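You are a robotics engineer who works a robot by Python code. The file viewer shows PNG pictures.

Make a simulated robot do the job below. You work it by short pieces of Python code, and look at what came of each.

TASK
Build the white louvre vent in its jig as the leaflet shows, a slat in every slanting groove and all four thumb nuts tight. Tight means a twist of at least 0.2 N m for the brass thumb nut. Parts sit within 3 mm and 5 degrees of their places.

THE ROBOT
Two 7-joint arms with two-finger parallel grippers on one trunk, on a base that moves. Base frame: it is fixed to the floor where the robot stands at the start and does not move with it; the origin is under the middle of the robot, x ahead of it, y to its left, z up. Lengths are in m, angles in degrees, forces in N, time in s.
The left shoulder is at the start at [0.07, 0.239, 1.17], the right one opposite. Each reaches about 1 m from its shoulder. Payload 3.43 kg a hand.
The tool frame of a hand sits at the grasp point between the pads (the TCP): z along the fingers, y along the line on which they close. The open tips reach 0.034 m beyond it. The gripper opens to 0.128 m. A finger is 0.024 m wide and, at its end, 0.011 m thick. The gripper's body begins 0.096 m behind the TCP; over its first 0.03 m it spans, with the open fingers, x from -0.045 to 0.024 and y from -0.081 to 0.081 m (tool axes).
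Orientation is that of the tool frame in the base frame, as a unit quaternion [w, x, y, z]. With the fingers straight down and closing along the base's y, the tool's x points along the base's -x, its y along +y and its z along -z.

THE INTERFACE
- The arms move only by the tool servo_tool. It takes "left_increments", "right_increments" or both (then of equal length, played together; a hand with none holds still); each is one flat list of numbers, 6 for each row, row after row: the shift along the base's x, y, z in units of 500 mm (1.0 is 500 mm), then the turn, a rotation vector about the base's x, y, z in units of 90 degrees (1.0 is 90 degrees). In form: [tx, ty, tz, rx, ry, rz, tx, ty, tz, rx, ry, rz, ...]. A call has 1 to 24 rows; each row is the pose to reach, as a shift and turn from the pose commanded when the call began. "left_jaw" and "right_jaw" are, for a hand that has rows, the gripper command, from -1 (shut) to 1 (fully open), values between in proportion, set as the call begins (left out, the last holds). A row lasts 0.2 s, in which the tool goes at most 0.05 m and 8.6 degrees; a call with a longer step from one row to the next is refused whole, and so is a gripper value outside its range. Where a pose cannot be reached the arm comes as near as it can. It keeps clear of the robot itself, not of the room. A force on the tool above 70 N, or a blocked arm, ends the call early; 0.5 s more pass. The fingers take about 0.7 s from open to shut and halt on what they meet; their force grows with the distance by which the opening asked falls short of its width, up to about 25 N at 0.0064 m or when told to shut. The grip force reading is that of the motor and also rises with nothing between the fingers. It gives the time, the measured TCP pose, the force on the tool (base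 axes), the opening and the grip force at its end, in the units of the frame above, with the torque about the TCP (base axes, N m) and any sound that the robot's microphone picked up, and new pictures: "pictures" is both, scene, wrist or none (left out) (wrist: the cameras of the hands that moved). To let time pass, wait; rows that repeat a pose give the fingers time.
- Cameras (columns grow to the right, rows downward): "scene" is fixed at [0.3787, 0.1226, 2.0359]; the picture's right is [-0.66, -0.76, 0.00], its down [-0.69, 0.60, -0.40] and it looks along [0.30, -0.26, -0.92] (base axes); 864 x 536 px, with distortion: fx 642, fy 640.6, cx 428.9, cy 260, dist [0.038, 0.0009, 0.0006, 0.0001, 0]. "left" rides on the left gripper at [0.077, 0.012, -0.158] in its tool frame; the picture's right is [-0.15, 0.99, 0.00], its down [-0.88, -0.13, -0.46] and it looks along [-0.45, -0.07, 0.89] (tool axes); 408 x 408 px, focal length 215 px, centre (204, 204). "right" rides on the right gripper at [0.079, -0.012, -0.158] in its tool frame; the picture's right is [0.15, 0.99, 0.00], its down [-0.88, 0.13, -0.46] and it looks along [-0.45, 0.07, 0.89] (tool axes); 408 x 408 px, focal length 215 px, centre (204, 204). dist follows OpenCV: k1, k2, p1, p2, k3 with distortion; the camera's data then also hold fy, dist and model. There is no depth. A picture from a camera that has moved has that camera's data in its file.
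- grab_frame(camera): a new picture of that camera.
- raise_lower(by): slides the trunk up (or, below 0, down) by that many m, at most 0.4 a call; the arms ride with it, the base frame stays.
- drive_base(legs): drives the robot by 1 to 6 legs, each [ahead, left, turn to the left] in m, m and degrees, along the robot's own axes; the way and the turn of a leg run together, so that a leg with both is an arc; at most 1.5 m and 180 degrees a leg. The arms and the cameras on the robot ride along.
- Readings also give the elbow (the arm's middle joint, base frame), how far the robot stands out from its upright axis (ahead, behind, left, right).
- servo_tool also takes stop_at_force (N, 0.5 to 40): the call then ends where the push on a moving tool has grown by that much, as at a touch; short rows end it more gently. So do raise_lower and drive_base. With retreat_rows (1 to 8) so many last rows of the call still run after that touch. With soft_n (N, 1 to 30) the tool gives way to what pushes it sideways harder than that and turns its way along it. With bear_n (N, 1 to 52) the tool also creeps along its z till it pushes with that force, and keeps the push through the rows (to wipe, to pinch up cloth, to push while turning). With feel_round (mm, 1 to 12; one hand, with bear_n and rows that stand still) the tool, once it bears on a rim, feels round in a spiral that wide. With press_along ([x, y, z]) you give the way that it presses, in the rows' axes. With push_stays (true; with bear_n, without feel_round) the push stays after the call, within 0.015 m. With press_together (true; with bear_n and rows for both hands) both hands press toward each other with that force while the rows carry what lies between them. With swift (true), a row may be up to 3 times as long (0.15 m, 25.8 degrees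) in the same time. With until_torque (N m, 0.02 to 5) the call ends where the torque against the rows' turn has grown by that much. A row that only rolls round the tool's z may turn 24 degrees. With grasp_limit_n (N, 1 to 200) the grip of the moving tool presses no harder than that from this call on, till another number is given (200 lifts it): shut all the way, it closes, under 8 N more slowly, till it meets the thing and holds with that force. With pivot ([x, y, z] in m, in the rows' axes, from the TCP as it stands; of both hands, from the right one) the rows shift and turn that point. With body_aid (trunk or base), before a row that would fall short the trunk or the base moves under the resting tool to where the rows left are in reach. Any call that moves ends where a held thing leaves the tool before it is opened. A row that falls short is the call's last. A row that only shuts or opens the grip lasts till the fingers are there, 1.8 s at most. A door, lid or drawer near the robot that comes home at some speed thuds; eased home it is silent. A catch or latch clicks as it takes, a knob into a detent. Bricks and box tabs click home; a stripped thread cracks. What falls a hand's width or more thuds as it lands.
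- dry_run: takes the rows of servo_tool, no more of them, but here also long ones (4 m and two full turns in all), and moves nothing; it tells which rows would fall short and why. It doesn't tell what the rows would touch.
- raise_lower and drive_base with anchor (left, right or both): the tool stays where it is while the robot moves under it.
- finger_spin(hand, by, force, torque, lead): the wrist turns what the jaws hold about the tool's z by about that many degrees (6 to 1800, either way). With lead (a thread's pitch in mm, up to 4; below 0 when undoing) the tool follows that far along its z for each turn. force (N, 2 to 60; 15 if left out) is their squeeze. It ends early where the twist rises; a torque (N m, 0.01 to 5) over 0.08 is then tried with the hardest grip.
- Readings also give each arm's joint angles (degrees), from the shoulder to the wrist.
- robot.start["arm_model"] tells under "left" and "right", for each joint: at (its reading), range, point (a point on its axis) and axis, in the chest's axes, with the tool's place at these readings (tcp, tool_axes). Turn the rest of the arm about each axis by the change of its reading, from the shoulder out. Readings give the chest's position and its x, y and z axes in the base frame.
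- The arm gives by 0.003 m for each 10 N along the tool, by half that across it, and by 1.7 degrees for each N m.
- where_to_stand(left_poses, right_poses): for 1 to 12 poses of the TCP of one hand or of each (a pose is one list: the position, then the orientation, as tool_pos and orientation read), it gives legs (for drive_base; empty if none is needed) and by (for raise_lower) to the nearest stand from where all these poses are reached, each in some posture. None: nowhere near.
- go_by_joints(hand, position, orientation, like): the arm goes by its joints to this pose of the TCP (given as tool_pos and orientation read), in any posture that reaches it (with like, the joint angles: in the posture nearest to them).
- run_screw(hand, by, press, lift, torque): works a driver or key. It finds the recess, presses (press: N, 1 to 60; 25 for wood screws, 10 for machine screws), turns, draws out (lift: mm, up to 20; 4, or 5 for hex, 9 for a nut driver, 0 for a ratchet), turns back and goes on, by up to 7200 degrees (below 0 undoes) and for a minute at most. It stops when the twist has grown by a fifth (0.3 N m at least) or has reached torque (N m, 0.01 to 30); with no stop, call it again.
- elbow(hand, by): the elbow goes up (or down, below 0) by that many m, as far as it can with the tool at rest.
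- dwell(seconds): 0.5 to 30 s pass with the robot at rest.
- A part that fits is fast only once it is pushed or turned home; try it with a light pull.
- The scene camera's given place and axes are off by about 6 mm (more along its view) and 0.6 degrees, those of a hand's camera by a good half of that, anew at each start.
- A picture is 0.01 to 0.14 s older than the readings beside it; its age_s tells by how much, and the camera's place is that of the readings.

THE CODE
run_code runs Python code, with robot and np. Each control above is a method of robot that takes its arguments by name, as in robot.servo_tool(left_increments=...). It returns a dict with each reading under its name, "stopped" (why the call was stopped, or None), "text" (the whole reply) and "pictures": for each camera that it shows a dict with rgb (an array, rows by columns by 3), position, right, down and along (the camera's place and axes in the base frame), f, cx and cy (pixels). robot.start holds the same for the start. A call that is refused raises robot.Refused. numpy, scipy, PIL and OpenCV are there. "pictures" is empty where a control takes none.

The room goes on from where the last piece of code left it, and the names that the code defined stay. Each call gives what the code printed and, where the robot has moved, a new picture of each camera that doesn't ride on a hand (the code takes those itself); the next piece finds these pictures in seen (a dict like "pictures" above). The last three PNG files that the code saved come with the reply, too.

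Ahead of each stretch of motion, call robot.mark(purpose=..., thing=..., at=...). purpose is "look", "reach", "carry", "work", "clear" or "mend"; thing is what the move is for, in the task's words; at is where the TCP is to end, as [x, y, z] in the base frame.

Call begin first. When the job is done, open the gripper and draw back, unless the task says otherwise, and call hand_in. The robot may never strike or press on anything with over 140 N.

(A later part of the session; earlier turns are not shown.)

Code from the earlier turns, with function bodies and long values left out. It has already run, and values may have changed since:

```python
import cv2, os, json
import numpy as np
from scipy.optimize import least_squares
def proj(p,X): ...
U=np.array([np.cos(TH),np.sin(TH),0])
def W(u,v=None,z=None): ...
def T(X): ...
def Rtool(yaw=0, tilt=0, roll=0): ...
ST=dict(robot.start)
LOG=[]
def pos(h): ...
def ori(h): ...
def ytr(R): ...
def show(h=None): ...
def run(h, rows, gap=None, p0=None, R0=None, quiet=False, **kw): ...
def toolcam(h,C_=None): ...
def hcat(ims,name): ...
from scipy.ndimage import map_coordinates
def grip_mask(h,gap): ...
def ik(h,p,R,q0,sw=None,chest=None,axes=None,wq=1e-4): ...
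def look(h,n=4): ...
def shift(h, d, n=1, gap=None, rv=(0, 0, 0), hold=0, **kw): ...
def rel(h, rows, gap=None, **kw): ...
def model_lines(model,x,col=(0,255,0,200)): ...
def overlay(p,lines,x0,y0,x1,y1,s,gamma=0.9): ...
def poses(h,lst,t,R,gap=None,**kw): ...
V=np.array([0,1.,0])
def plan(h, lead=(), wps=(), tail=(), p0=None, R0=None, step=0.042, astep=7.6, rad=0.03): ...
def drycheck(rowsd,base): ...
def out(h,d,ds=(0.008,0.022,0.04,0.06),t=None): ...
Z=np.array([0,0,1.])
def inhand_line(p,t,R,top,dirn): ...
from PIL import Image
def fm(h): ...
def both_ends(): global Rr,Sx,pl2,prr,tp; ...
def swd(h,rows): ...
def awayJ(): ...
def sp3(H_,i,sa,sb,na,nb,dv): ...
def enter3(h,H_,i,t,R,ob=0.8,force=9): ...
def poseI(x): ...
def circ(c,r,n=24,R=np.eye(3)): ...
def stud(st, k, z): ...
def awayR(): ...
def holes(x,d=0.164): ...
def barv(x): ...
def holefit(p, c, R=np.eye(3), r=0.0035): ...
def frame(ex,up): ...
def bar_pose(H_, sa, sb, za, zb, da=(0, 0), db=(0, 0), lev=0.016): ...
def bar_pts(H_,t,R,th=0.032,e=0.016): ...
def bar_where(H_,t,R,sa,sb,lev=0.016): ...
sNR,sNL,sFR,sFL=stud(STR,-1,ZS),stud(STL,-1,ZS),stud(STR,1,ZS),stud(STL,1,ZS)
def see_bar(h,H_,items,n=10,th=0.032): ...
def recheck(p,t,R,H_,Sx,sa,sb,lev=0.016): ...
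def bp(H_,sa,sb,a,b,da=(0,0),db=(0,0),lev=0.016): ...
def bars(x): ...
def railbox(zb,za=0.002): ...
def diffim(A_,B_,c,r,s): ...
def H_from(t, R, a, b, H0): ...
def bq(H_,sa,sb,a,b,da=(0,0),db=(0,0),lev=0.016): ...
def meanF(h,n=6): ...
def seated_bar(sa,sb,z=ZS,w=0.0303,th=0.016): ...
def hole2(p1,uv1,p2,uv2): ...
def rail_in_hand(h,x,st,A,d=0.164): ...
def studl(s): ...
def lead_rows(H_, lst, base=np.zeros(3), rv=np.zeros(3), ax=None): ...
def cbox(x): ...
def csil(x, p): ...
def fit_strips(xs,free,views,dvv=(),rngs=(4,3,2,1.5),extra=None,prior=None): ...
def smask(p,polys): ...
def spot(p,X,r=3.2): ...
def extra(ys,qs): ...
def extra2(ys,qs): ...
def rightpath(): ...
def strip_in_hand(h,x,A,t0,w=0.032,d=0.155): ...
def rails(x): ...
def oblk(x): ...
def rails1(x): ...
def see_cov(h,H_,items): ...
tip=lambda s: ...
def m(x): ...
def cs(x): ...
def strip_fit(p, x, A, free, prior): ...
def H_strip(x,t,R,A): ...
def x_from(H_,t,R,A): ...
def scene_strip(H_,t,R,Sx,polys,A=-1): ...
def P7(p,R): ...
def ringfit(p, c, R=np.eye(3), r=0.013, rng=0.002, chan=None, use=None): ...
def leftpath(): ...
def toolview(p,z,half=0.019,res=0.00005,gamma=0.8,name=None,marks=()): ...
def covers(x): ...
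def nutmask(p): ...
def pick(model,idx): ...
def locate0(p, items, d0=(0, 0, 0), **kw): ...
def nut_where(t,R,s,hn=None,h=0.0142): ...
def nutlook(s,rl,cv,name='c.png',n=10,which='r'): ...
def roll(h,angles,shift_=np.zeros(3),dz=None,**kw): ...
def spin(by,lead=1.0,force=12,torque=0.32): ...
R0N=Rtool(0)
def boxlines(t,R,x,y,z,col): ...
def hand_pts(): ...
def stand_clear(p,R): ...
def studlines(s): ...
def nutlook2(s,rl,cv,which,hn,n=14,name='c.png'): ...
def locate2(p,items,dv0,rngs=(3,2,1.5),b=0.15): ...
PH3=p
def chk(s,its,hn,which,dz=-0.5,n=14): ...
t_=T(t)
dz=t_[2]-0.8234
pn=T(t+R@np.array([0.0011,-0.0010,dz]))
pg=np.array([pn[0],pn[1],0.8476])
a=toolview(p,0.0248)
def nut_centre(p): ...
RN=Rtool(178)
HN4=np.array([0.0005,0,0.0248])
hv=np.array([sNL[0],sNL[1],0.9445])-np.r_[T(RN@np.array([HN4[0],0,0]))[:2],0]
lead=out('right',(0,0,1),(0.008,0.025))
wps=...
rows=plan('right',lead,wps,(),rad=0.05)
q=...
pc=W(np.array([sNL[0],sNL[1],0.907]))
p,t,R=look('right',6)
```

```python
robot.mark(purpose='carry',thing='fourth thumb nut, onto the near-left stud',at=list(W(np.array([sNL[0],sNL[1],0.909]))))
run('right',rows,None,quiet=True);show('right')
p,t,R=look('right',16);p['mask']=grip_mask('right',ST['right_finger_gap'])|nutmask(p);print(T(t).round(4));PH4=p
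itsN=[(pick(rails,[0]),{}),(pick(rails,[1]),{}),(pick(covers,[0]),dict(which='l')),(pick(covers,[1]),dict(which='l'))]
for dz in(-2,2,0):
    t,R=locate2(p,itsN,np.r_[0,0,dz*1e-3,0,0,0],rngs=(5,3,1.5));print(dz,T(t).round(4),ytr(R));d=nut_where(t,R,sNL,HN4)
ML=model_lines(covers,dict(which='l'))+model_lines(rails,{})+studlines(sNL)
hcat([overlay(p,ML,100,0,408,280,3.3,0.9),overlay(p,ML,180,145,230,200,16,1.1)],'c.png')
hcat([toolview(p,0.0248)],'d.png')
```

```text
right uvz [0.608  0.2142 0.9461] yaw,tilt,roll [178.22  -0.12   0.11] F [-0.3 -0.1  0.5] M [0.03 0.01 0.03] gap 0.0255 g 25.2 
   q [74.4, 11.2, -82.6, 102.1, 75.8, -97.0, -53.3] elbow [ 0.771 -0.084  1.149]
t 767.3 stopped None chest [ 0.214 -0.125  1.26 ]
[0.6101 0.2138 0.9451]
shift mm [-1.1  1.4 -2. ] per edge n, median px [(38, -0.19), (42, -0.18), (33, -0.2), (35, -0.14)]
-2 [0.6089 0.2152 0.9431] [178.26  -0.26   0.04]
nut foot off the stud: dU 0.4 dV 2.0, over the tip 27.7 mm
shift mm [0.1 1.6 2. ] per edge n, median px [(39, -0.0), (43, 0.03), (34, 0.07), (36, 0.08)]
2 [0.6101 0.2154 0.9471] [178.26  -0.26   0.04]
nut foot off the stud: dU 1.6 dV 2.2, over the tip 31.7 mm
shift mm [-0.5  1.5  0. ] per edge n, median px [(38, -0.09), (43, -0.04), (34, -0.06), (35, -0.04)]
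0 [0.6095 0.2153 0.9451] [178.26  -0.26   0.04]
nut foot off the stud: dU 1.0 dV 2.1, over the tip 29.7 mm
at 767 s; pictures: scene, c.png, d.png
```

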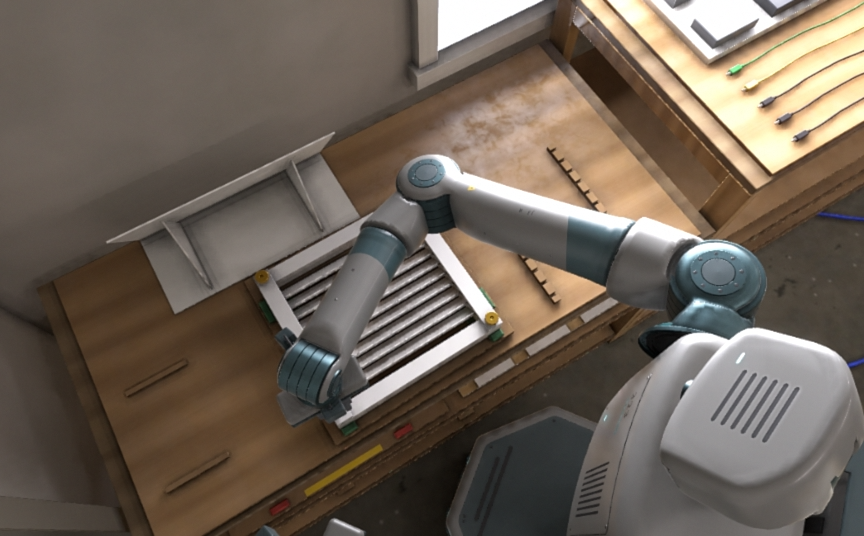

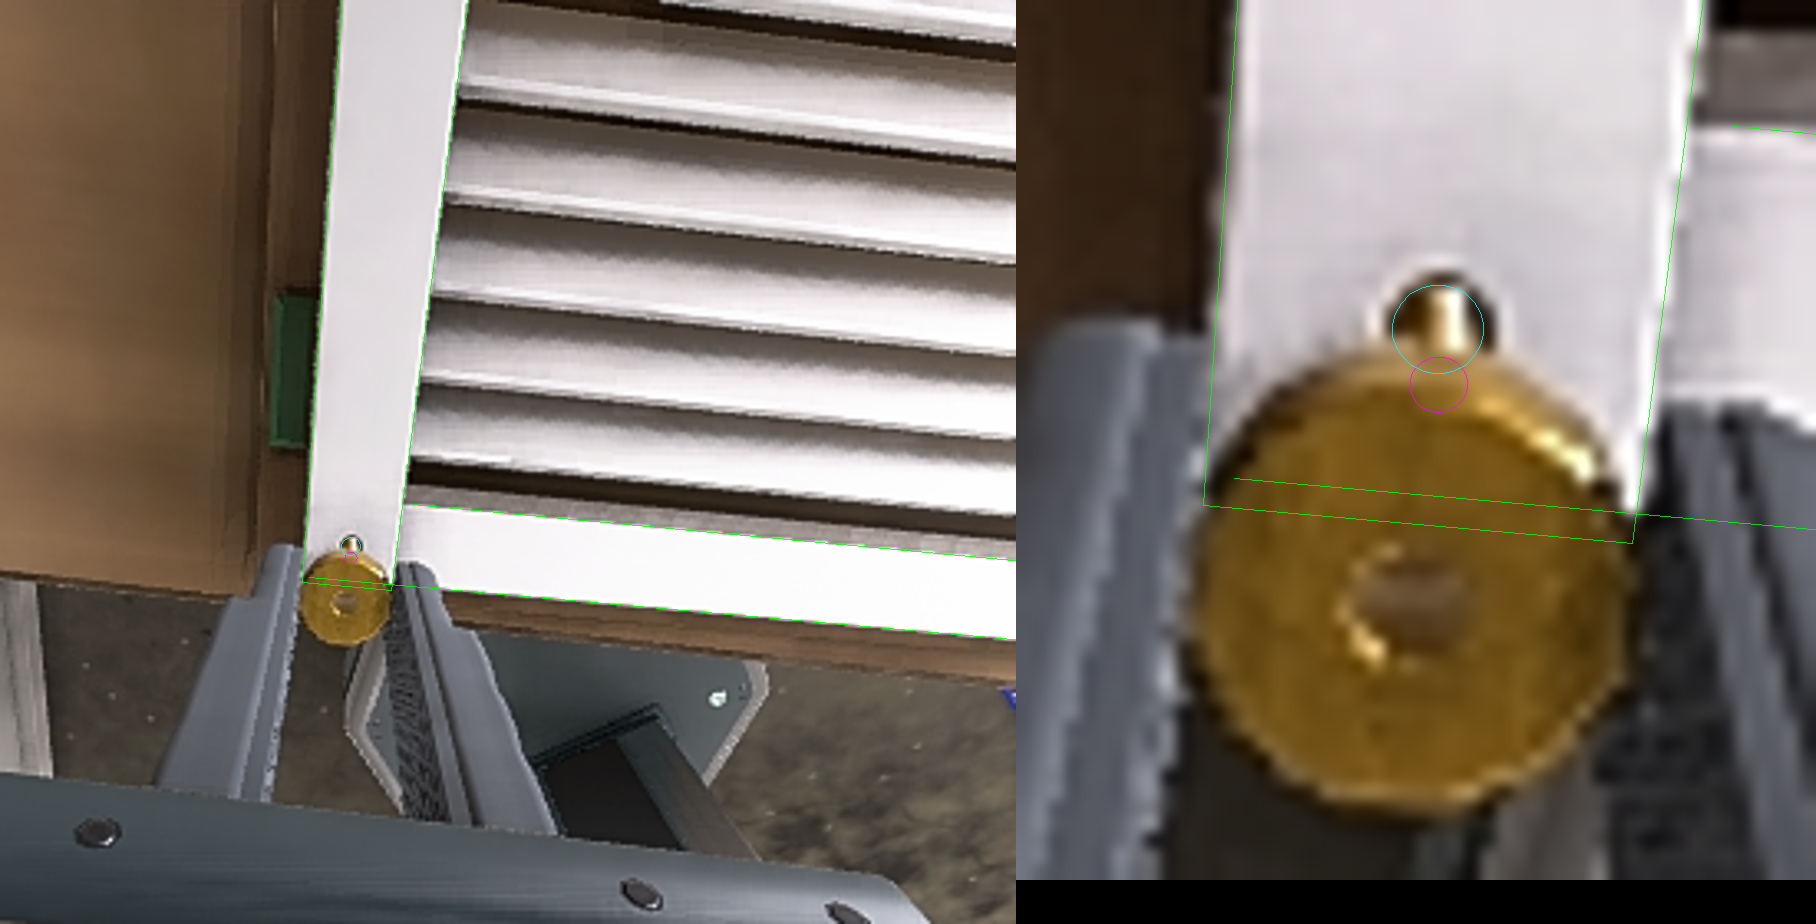

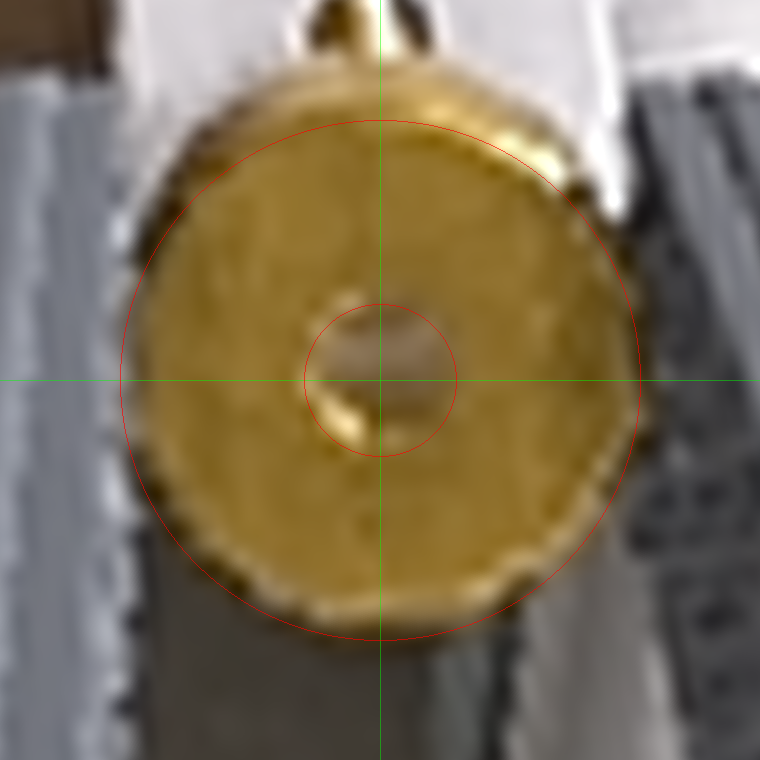

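```python
sL=sNL+0.0002*U-0.0001*V;HN4=np.array([0.0006,0,0.0248])
c=-0.0008*U-0.0020*V
rel('right',[(c*g+Z*-0.0262*f,(0,0,0)) for g,f in((0.7,0.4),(1,0.75),(1,0.95),(1,1))]);show('right')
p,t,R,d=chk(sL,itsN,HN4,'l',dz=0.3)
```

```text
right uvz [0.6063 0.2112 0.9184] yaw,tilt,roll [178.22  -0.22  -0.13] F [ 0.  -0.7 -1. ] M [ 0.   -0.01  0.02] gap 0.0255 g 25.5 
   q [72.4, 11.6, -84.1, 101.8, 73.5, -95.5, -53.8] elbow [ 0.769 -0.089  1.132]
t 769.4 stopped None chest [ 0.213 -0.125  1.26 ]
reading [0.6094 0.2109 0.9191]
shift mm [-0.2  1.4  0.3] per edge n, median px [(35, -0.04), (39, -0.03), (31, 0.06), (31, 0.06)]
[0.6091 0.2123 0.9194] [178.26  -0.22  -0.18]
nut foot off the stud: dU 0.4 dV -0.9, over the tip 4.0 mm
at 769 s; pictures: scene, c.png
```

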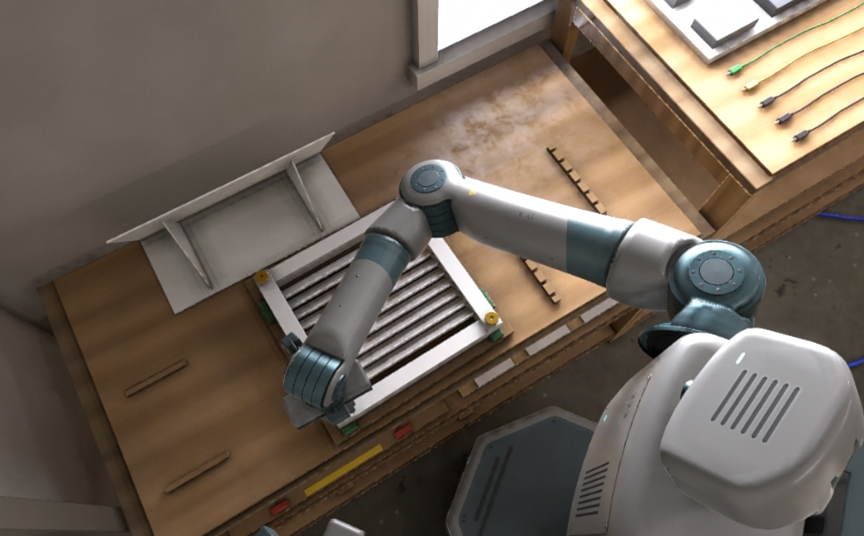

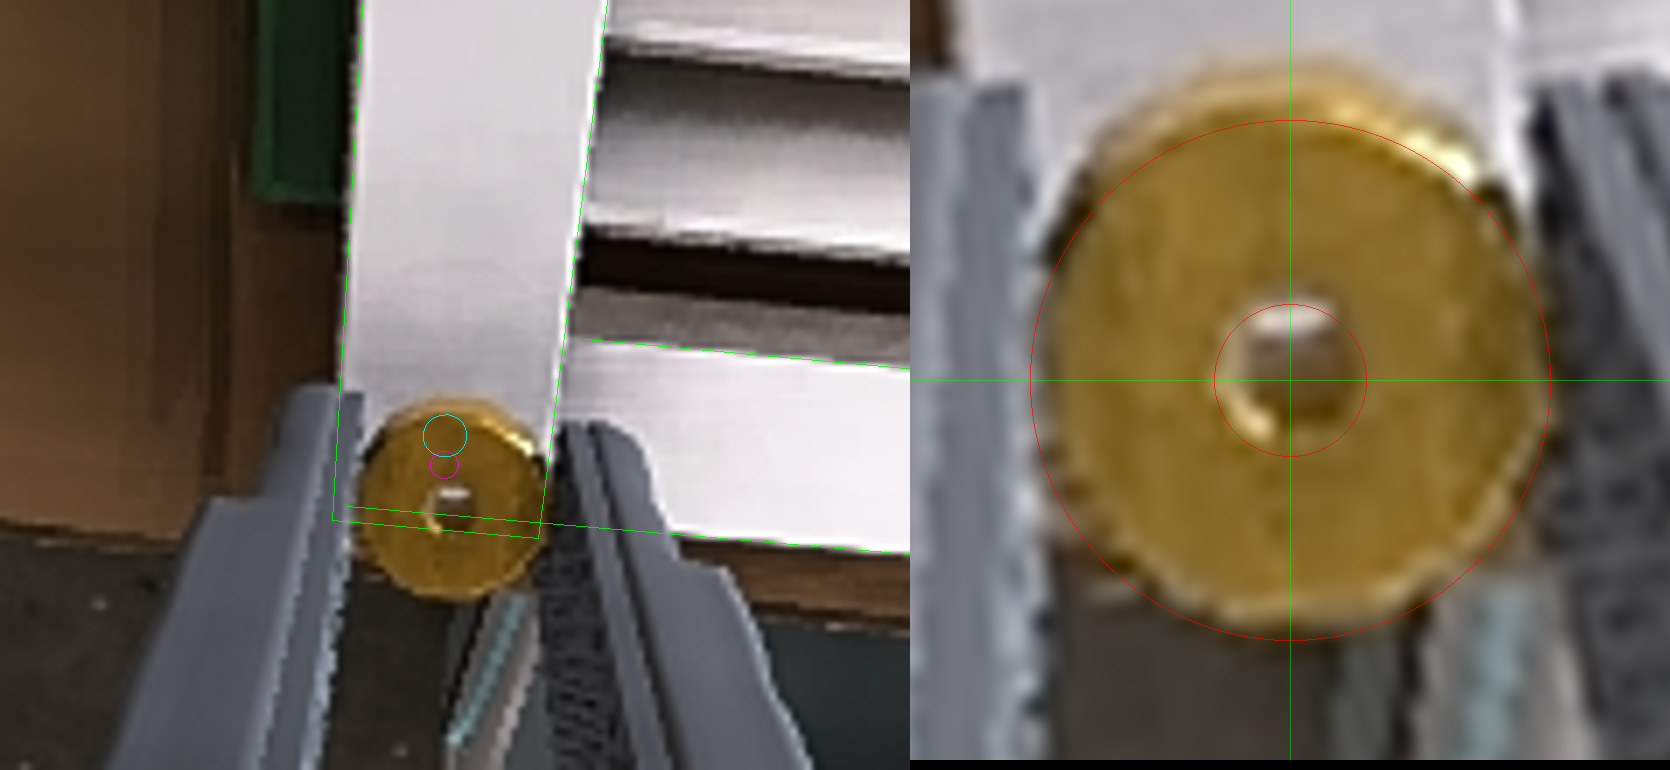

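```python
c=0.0005*V
rows_=[(c+Z*-0.0012,(0,0,0))]+[(c+Z*-(0.0012+0.0013*k),(0,0,0)) for k in range(1,11)]
rel('right',rows_,stop_at_force=4);show('right')
p,t,R,d=chk(sL,itsN,HN4,'l',dz=0)
```

```text
>> ["stopped in row 6 (right hand): the force on the tool changed by as much as was asked; the commanded pose now lies on the row's line, as far along as the tool got"]
right uvz [0.6067 0.2115 0.9149] yaw,tilt,roll [178.22  -0.22  -0.13] F [0.7 0.4 0.3] M [-0.01  0.02  0.03] gap 0.0255 g 25.1 
   q [72.1, 11.5, -84.3, 101.4, 73.2, -95.3, -54.0] elbow [ 0.767 -0.089  1.13 ]
t 771.2 stopped stopped in row 6 (right hand): the force on the tool changed by as much as was asked; the commanded pose now lies on the row's line, as far along as the tool got chest [ 0.213 -0.125  1.26 ]
reading [0.6091 0.2111 0.9148]
shift mm [0.2 1.7 0. ] per edge n, median px [(34, -0.03), (38, -0.02), (29, 0.05), (31, 0.02)]
[0.6093 0.2128 0.9148] [178.15  -0.36  -0.23]
nut foot off the stud: dU 0.5 dV -0.5, over the tip -0.6 mm
at 771 s; pictures: scene, c.png
```

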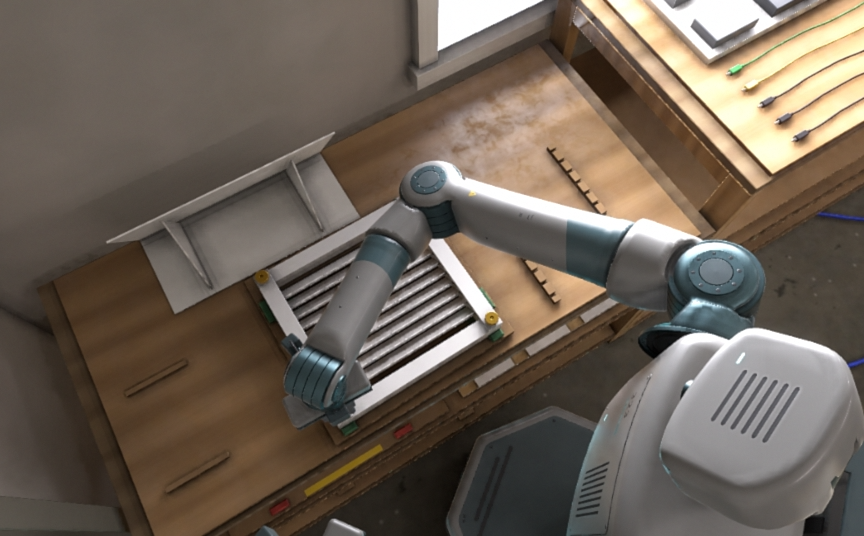

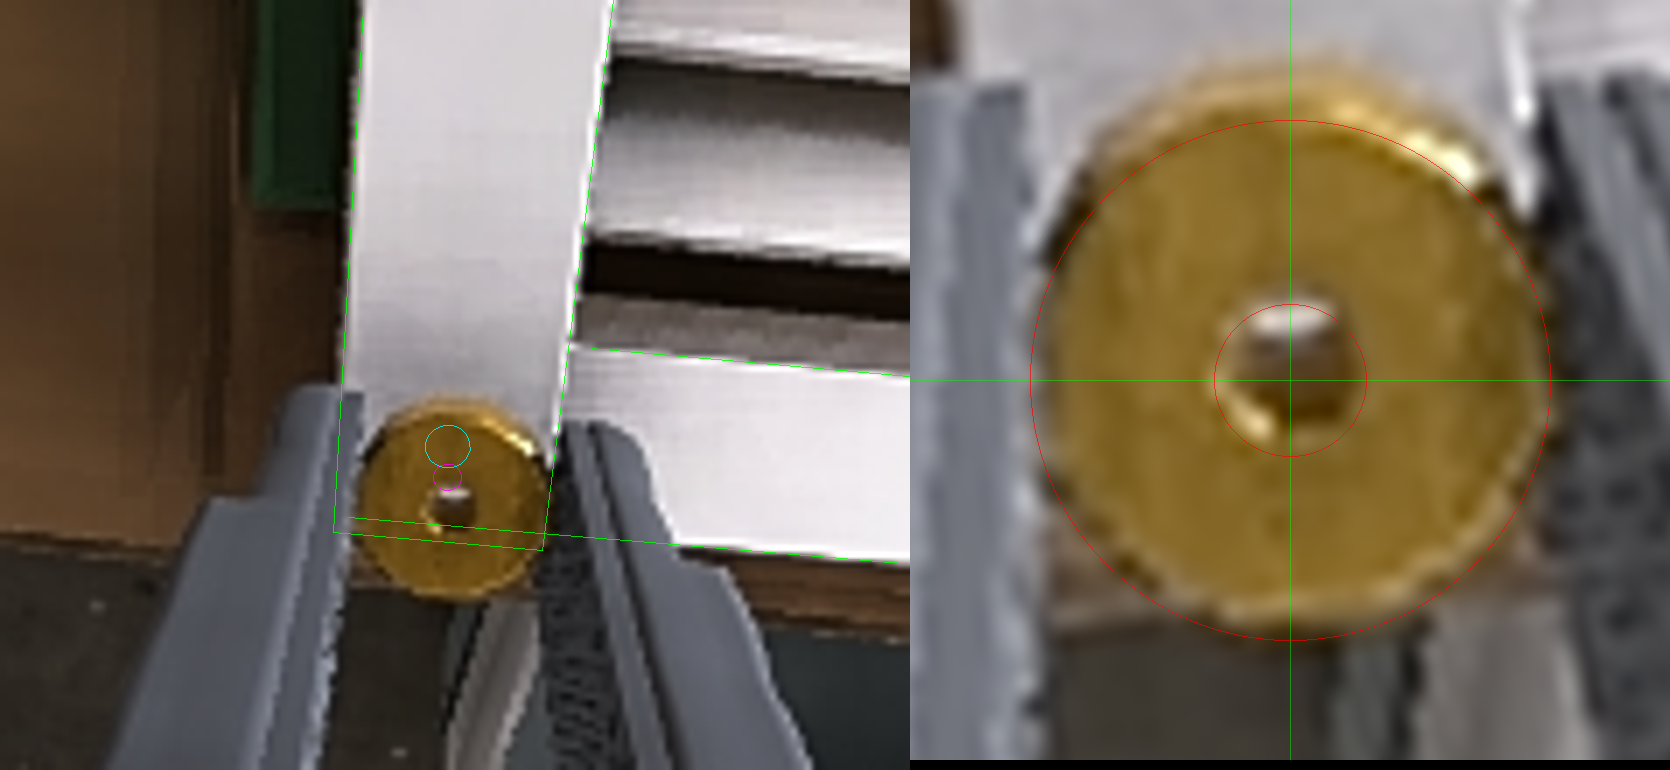

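```python
c=-0.0005*U+0.0005*V
rows_=[(c+Z*0.0003,(0,0,0))]+[(c+Z*-(0.0012*k),(0,0,0)) for k in range(1,9)]
rel('right',rows_,stop_at_force=4);show('right')
p,t,R,d=chk(sL,itsN,HN4,'l',dz=0)
```

```text
>> ["stopped in row 5 (right hand): the force on the tool changed by as much as was asked; the commanded pose now lies on the row's line, as far along as the tool got"]
right uvz [0.6059 0.2118 0.9147] yaw,tilt,roll [178.22  -0.22  -0.13] F [-0.4  0.8 -0.8] M [0.01 0.   0.  ] gap 0.0255 g 24.8 
   q [72.1, 11.4, -84.3, 101.4, 73.2, -95.3, -54.0] elbow [ 0.767 -0.089  1.129]
t 772.6 stopped stopped in row 5 (right hand): the force on the tool changed by as much as was asked; the commanded pose now lies on the row's line, as far along as the tool got chest [ 0.213 -0.125  1.26 ]
reading [0.6093 0.2119 0.9143]
shift mm [-0.6  1.4  0. ] per edge n, median px [(34, -0.08), (38, -0.04), (29, -0.04), (31, 0.01)]
[0.6087 0.2132 0.9143] [178.14  -0.32  -0.24]
nut foot off the stud: dU -0.0 dV -0.0, over the tip -1.1 mm
at 773 s; pictures: scene, c.png
```

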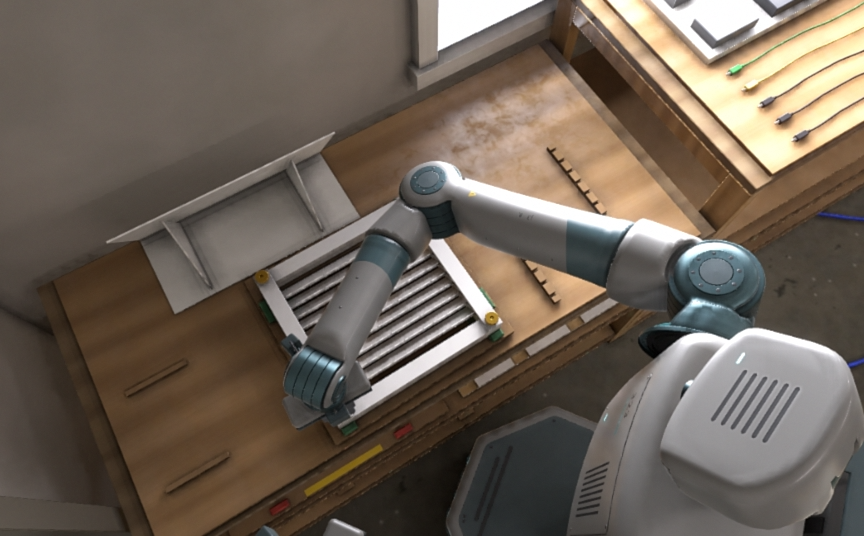

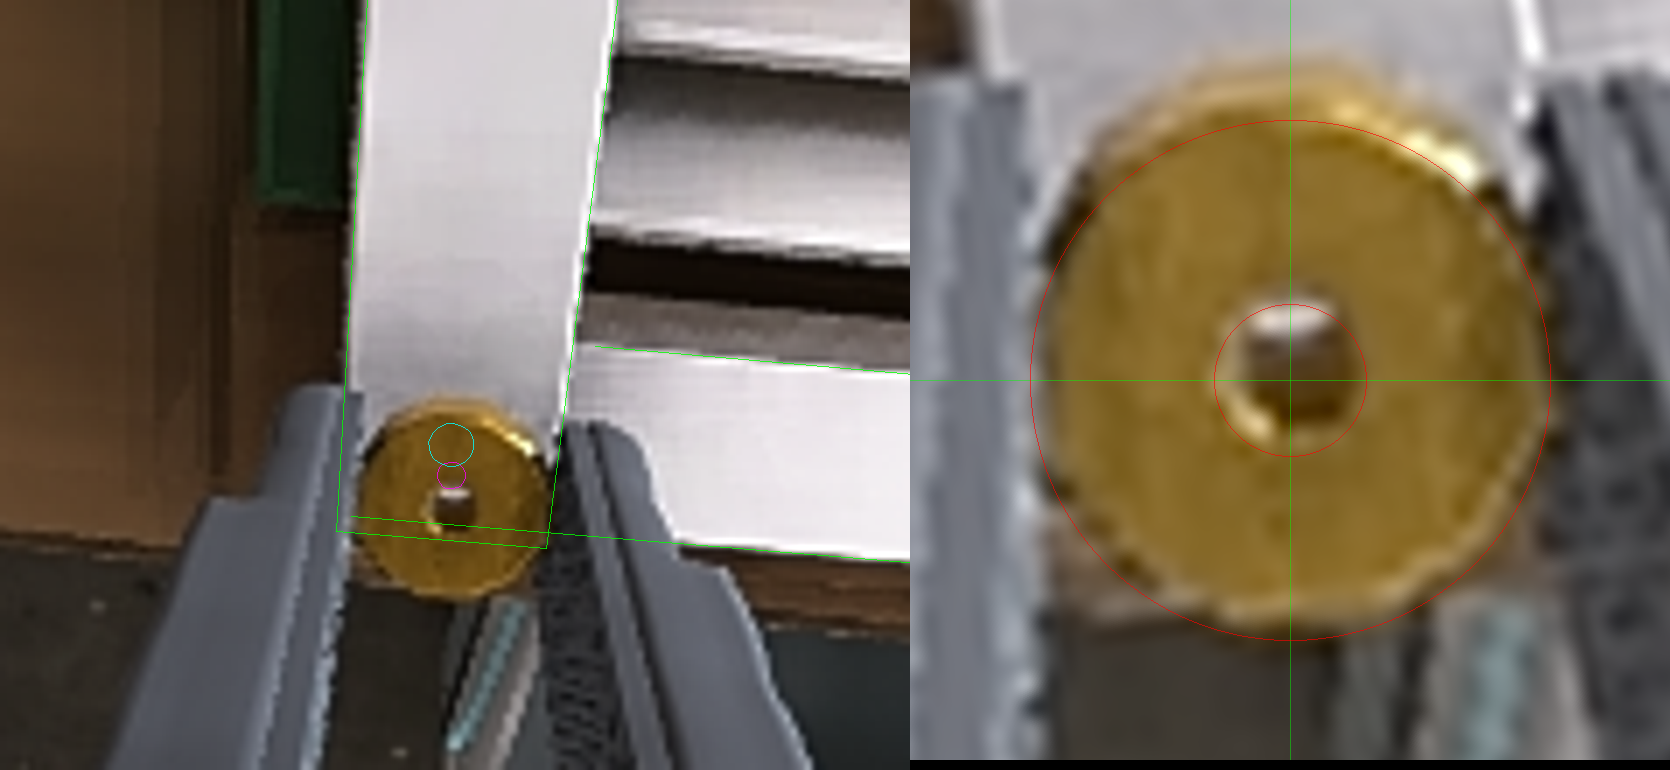

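```python
r=rel('right',[((0,0,0),(0,0,0))]*3,bear_n=4,feel_round=2);show('right')
p,t,R,d=chk(sL,itsN,HN4,'l',dz=0)
```

```text
>> ['the right tool went since the first touch: [0.0006, 0.001, -0.0063]', 'stopped in row 3 (right hand): it sank and bears again, or is held from two sides; the commanded pose is now the measured one']
right uvz [0.6073 0.2123 0.9071] yaw,tilt,roll [178.22  -0.22  -0.13] F [-1.5  0.   0. ] M [0.04 0.02 0.04] gap 0.0253 g 25.2 
   q [71.6, 11.3, -84.6, 100.9, 72.6, -94.8, -54.3] elbow [ 0.767 -0.089  1.128]
t 776.8 stopped stopped in row 3 (right hand): it sank and bears again, or is held from two sides; the commanded pose is now the measured one chest [ 0.213 -0.125  1.26 ]
reading [0.6087 0.2127 0.9092]
shift mm [0.9 1.9 0. ] per edge n, median px [(33, 0.06), (37, 0.02), (29, 0.15), (30, 0.12)]
[0.6095 0.2147 0.9092] [178.14  -0.27  -0.28]
nut foot off the stud: dU 0.8 dV 1.4, over the tip -6.2 mm
at 777 s; pictures: scene, c.png
```

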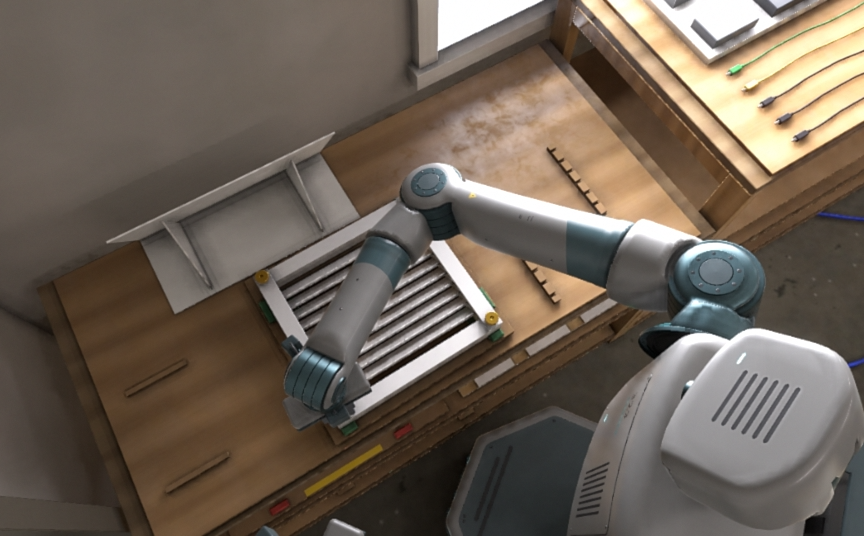

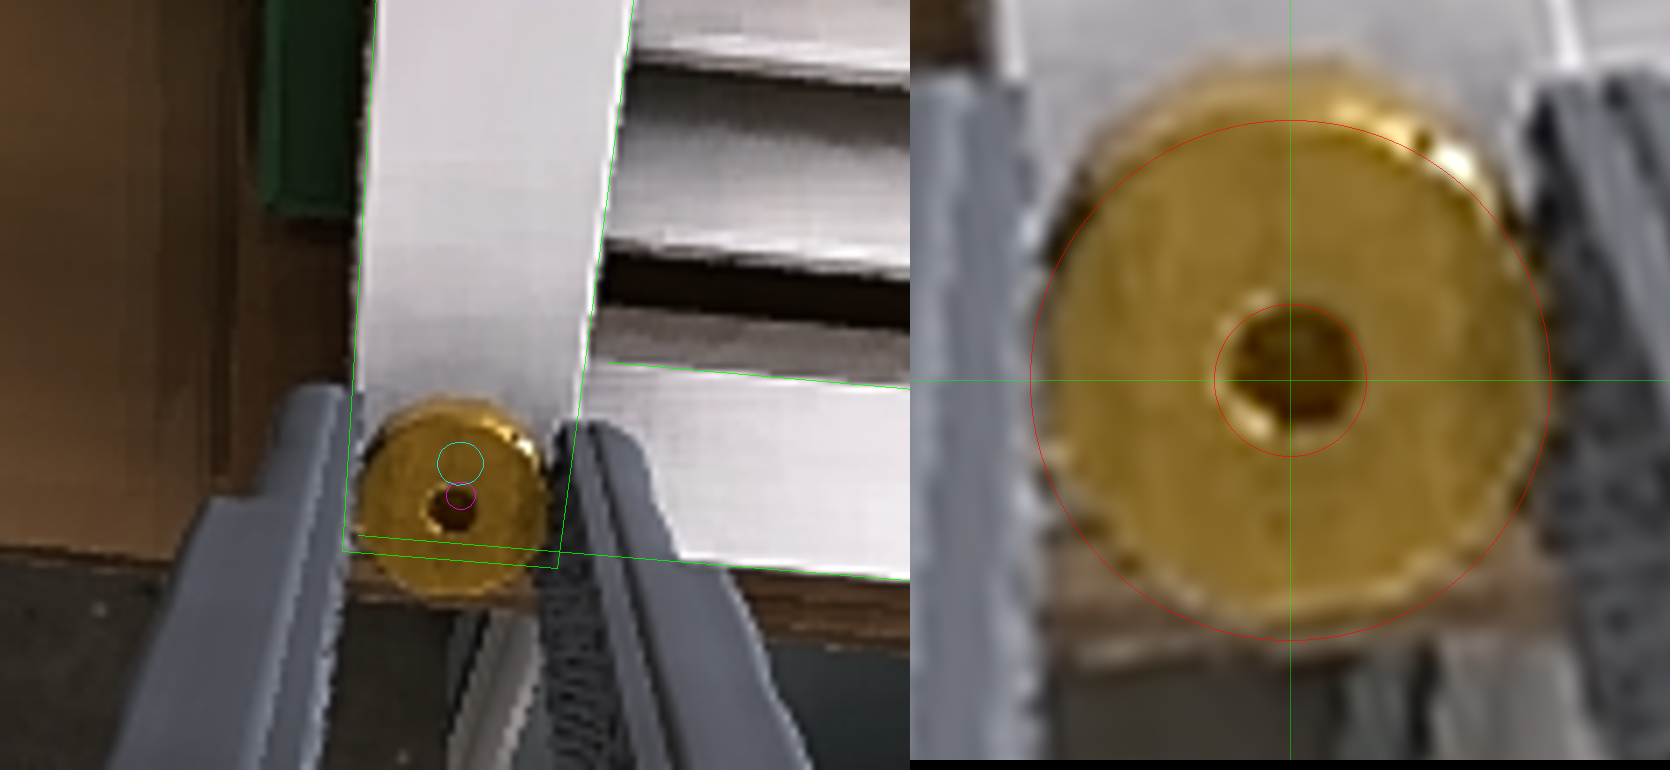

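```python
ang=[8]+[8+23.8*k for k in range(1,9)]
z_=T(ori('right')[:,2]);inc=[]
for a in ang: inc+=list(W(-0.0004*V)/0.5)+list(W(z_*a)/90)
tx=robot.dry_run(right_increments=[float(x) for x in inc])['text'];print(tx)
assert 'every row is in reach' in tx
robot.mark(purpose='work',thing='fourth thumb nut, screwed tight on the near-left stud',at=list(W(np.array([sNL[0],sNL[1],0.905]))))
r=roll('right',ang,shift_=-0.0004*V,bear_n=3,until_torque=0.15);show('right')
if not r['stopped'] and np.hypot(*ST['right_contact_force'][:2])<6:
    r=spin(1800)
p,t,R=look('right',8)
hcat([Image.fromarray(p['rgb']).resize((760,760),Image.LANCZOS),toolview(p,0.0248)],'c.png')
```

```text
every row is in reach
right uvz [0.6091 0.2121 0.9081] yaw,tilt,roll [-20.21  -0.    -0.  ] F [ 2.4 -0.9  2. ] M [ 0.08 -0.02  0.03] gap 0.0253 g 25.5 
   q [52.6, 5.6, -60.4, 101.0, 53.5, -116.6, 132.4] elbow [ 0.699 -0.086  1.012]
t 780.0 stopped None chest [ 0.213 -0.125  1.26 ]
['fingers rolled: 1100.0', 'strokes: 7']
right uvz [0.6082 0.2125 0.9077] yaw,tilt,roll [-40.35  -0.2   -0.3 ] F [ 0.6 -0.4  0.4] M [ 0.01 -0.02 -0.03] gap 0.0406 g 0.1 
   q [53.4, 6.0, -61.7, 100.6, 54.7, -115.5, 153.2] elbow [ 0.707 -0.085  1.018]
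t 848.5 stopped None chest [ 0.214 -0.126  1.259]
tool sank 0.4 mm in 68.5 s
at 849 s; pictures: scene, c.png
```

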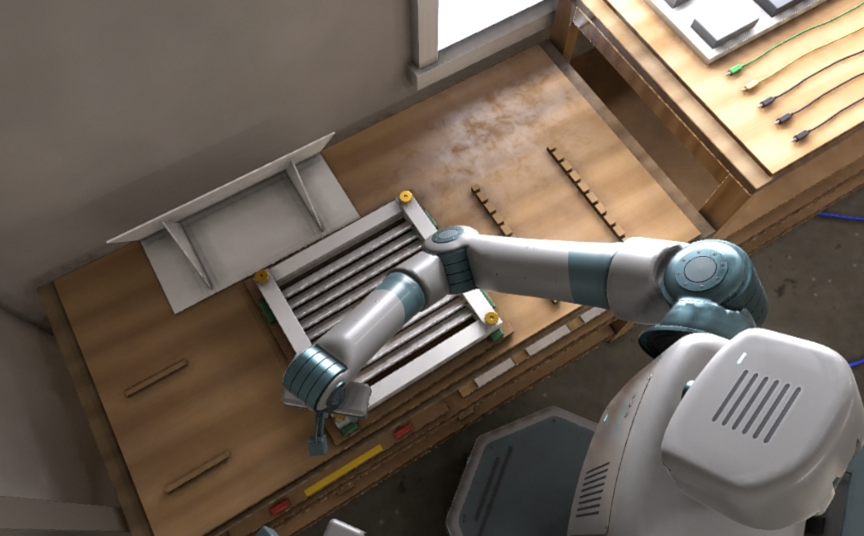

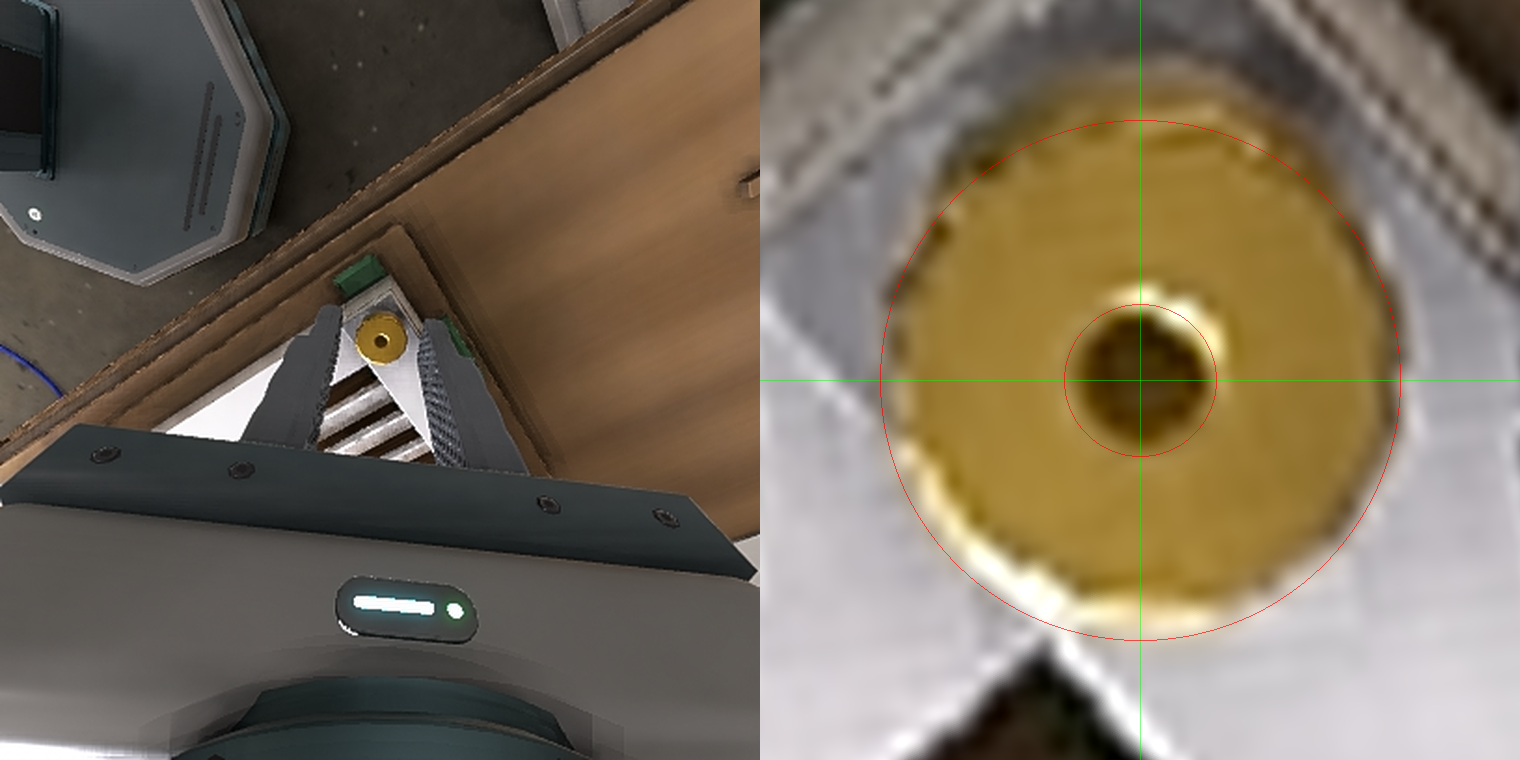

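```python
print(T(t).round(4))
r=spin(720)
p,t,R=look('right',12);print(T(t).round(4))
hcat([Image.fromarray(p['rgb']).resize((760,760),Image.LANCZOS),toolview(p,0.0248)],'c.png')
```

```text
[0.6091 0.2138 0.9074]
['fingers rolled: 720.0', 'strokes: 5']
right uvz [0.6084 0.2143 0.9085] yaw,tilt,roll [-40.35  -0.15  -0.55] F [-0.5  0.   0.7] M [ 0.01 -0.01  0.  ] gap 0.0402 g 0.2 
   q [53.9, 5.8, -62.0, 100.3, 55.2, -115.6, 153.6] elbow [ 0.704 -0.085  1.02 ]
t 900.3 stopped None chest [ 0.214 -0.126  1.259]
tool sank -0.8 mm in 51.8 s
[0.6084 0.2144 0.9092]
at 900 s; pictures: scene, c.png
```

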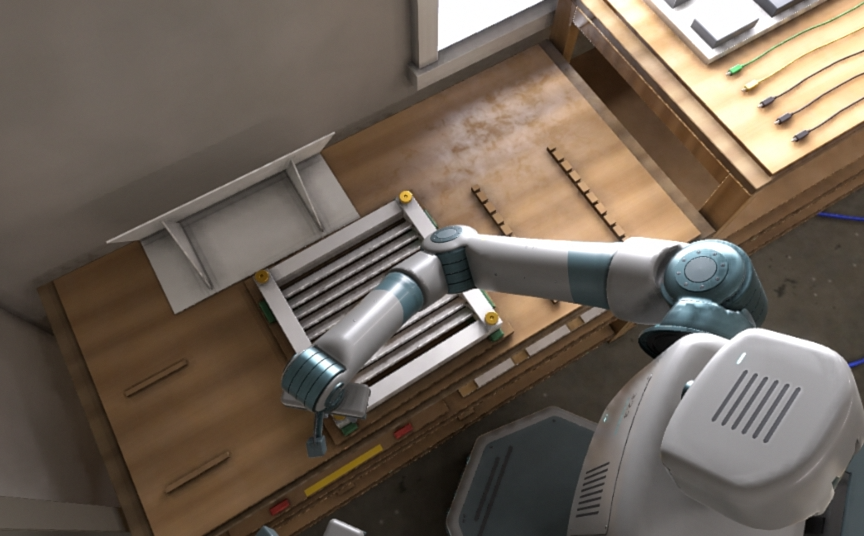

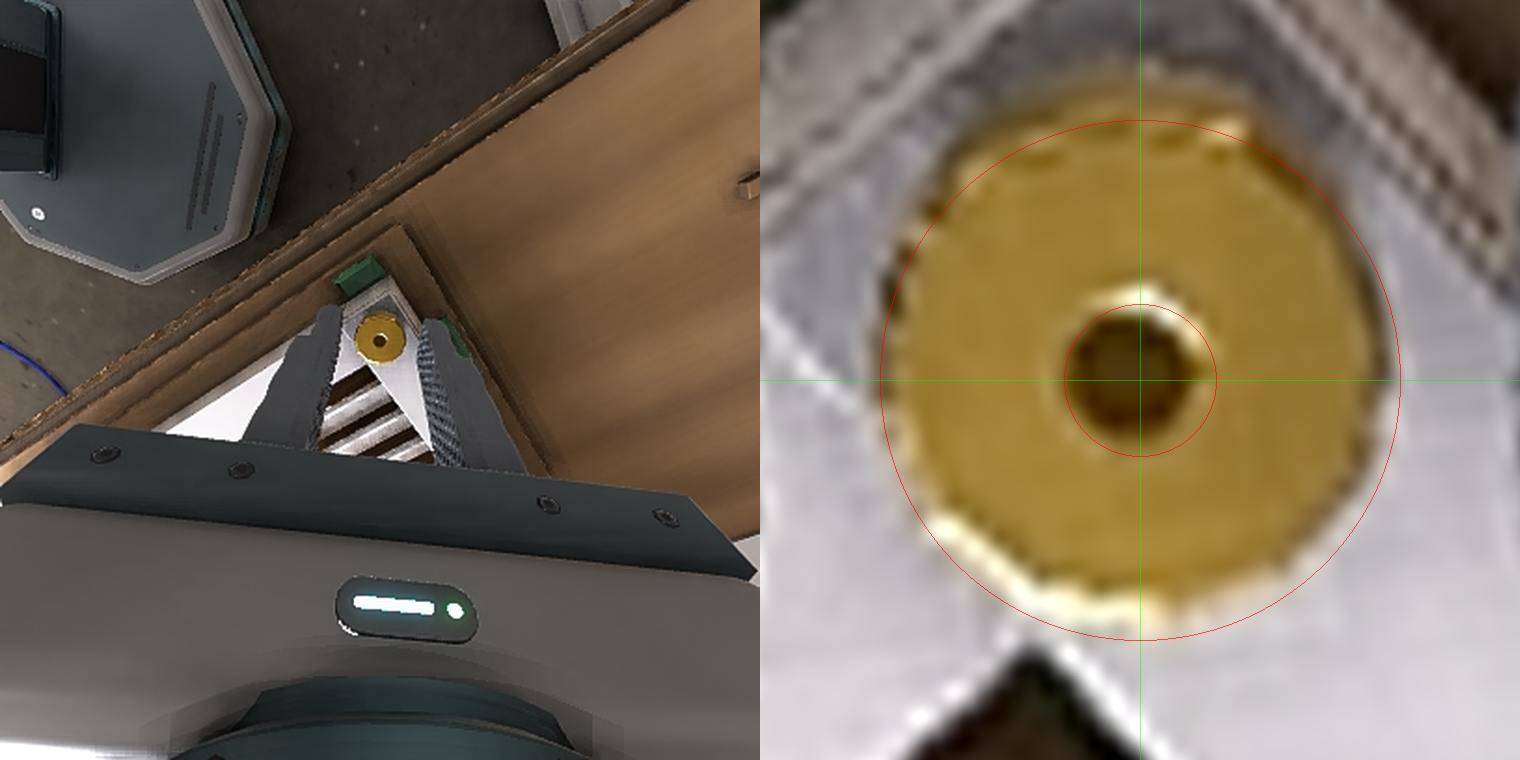

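```python
p,t,R=look('right',30);PX=p
def nut_circle(p,z=0.0248,c0=(0,0)):
    res=0.00005;im=np.asarray(toolview_raw(p,z)).astype(np.float32);c=im.shape[0]/2
    g=(im[...,0]-im[...,2])/(im[...,0]+im[...,2]+10)
    pts=[]
    for a in np.radians(np.arange(-20,201,5)):
        rr=np.arange(200,310,1.);x=c+c0[1]/res+rr*np.cos(a);y=c-c0[0]/res+rr*np.sin(a)
        v=map_coordinates(g,[y,x],order=1);hi=np.median(v[:12]);lo=np.median(v[-15:]);k=np.where(v>(hi+lo)/2)[0]
        if len(k) and hi-lo>0.15:k=k.max();pts.append((x[k],y[k]))
    pts=np.array(pts);s=least_squares(lambda a:np.hypot(pts[:,0]-a[0],pts[:,1]-a[1])-a[2],[c,c,250],loss='soft_l1',f_scale=4)
    return (-(s.x[1]-c)*res*1e3,(s.x[0]-c)*res*1e3,s.x[2]*res*1e3,len(pts))
def toolview_raw(p,z,half=0.019,res=0.00005):
    q=toolcam(p['hand']);xs=np.arange(half,-half,-res);ys=np.arange(-half,half,res);Xx,Yy=np.meshgrid(xs,ys,indexing='ij')
    uv=proj(q,np.stack([Xx.ravel(),Yy.ravel(),np.full(Xx.size,z)],1)).astype(np.float32)
    return cv2.remap(p['f32'].astype(np.float32),uv[:,0].reshape(Xx.shape),uv[:,1].reshape(Xx.shape),cv2.INTER_CUBIC)
print('now',np.round(nut_circle(p),2),' held at hover',np.round(nut_circle(PH4),2),np.round(nut_circle(PH3),2))
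p['mask']=grip_mask('right',ST['right_finger_gap'])|nutmask(p)
ML=model_lines(covers,dict(which='l'))+model_lines(rails,{})+studlines(sL+[0.0004,0.0007,0])
for zt,col in((0.8782,(255,0,0,220)),(0.8832,(0,0,255,220))): ML+=[(circ([sL[0]+0.0004,sL[1]+0.0007,zt],0.013,36),col)]
pl,tl,Rl=look('left',12)
hcat([overlay(p,ML,165,130,250,225,10,0.9),overlay(pl,ML,348,0,408,70,13,0.8)],'c.png')
print(LOG[-1][1])
```

```text
now [ 1.48 -0.17 12.51 45.  ]  held at hover [-0.31  0.21 12.92 45.  ] [ 0.61  0.42 12.54 45.  ]
clock: 900.3
left_tool_pos: [0.429, 0.2484, 0.9844]
left_orientation: [0.0, 0.972, 0.237, 0.001]
left_contact_force: [0.3, 0.3, -0.2]
left_mean force: [-0.02, -0.01, -0.05]
left_moment: [-0.02, -0.01, -0.01]
left_finger_gap: 0.0469
left_grasp_force: 0.0
left_joint angles: [100.7, 57.0, -111.4, 140.9, -96.3, 77.8, 84.6]
left_elbow: [0.2198, 0.5008, 1.297]
right_tool_pos: [0.6358, 0.1087, 0.9085]
right_orientation: [0.0, 0.423, 0.906, -0.005]
right_contact_force: [-0.5, 0.1, 0.7]
right_mean force: [-0.1, -0.04, -0.1]
right_moment: [0.01, -0.01, 0.0]
right_finger_gap: 0.0402
right_grasp_force: 0.2
right_joint angles: [53.9, 5.8, -62.0, 100.3, 55.2, -115.6, 153.6]
right_elbow: [0.6797, -0.2029, 1.0201]
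trunk travel left (down, up): [-0.741, 0.199]
robot x, y, heading: [0.1861, -0.159, 26.1]
stands out: [0.593, 0.299, 0.661, 0.325]
chest position: [0.1893, -0.1599, 1.259]
chest axes: [[0.8972, 0.4416, -0.0038], [-0.4416, 0.8972, -0.0015], [0.0027, 0.003, 1.0]]
fingers rolled: 720.0
strokes: 5
at 900 s; pictures: c.png
```

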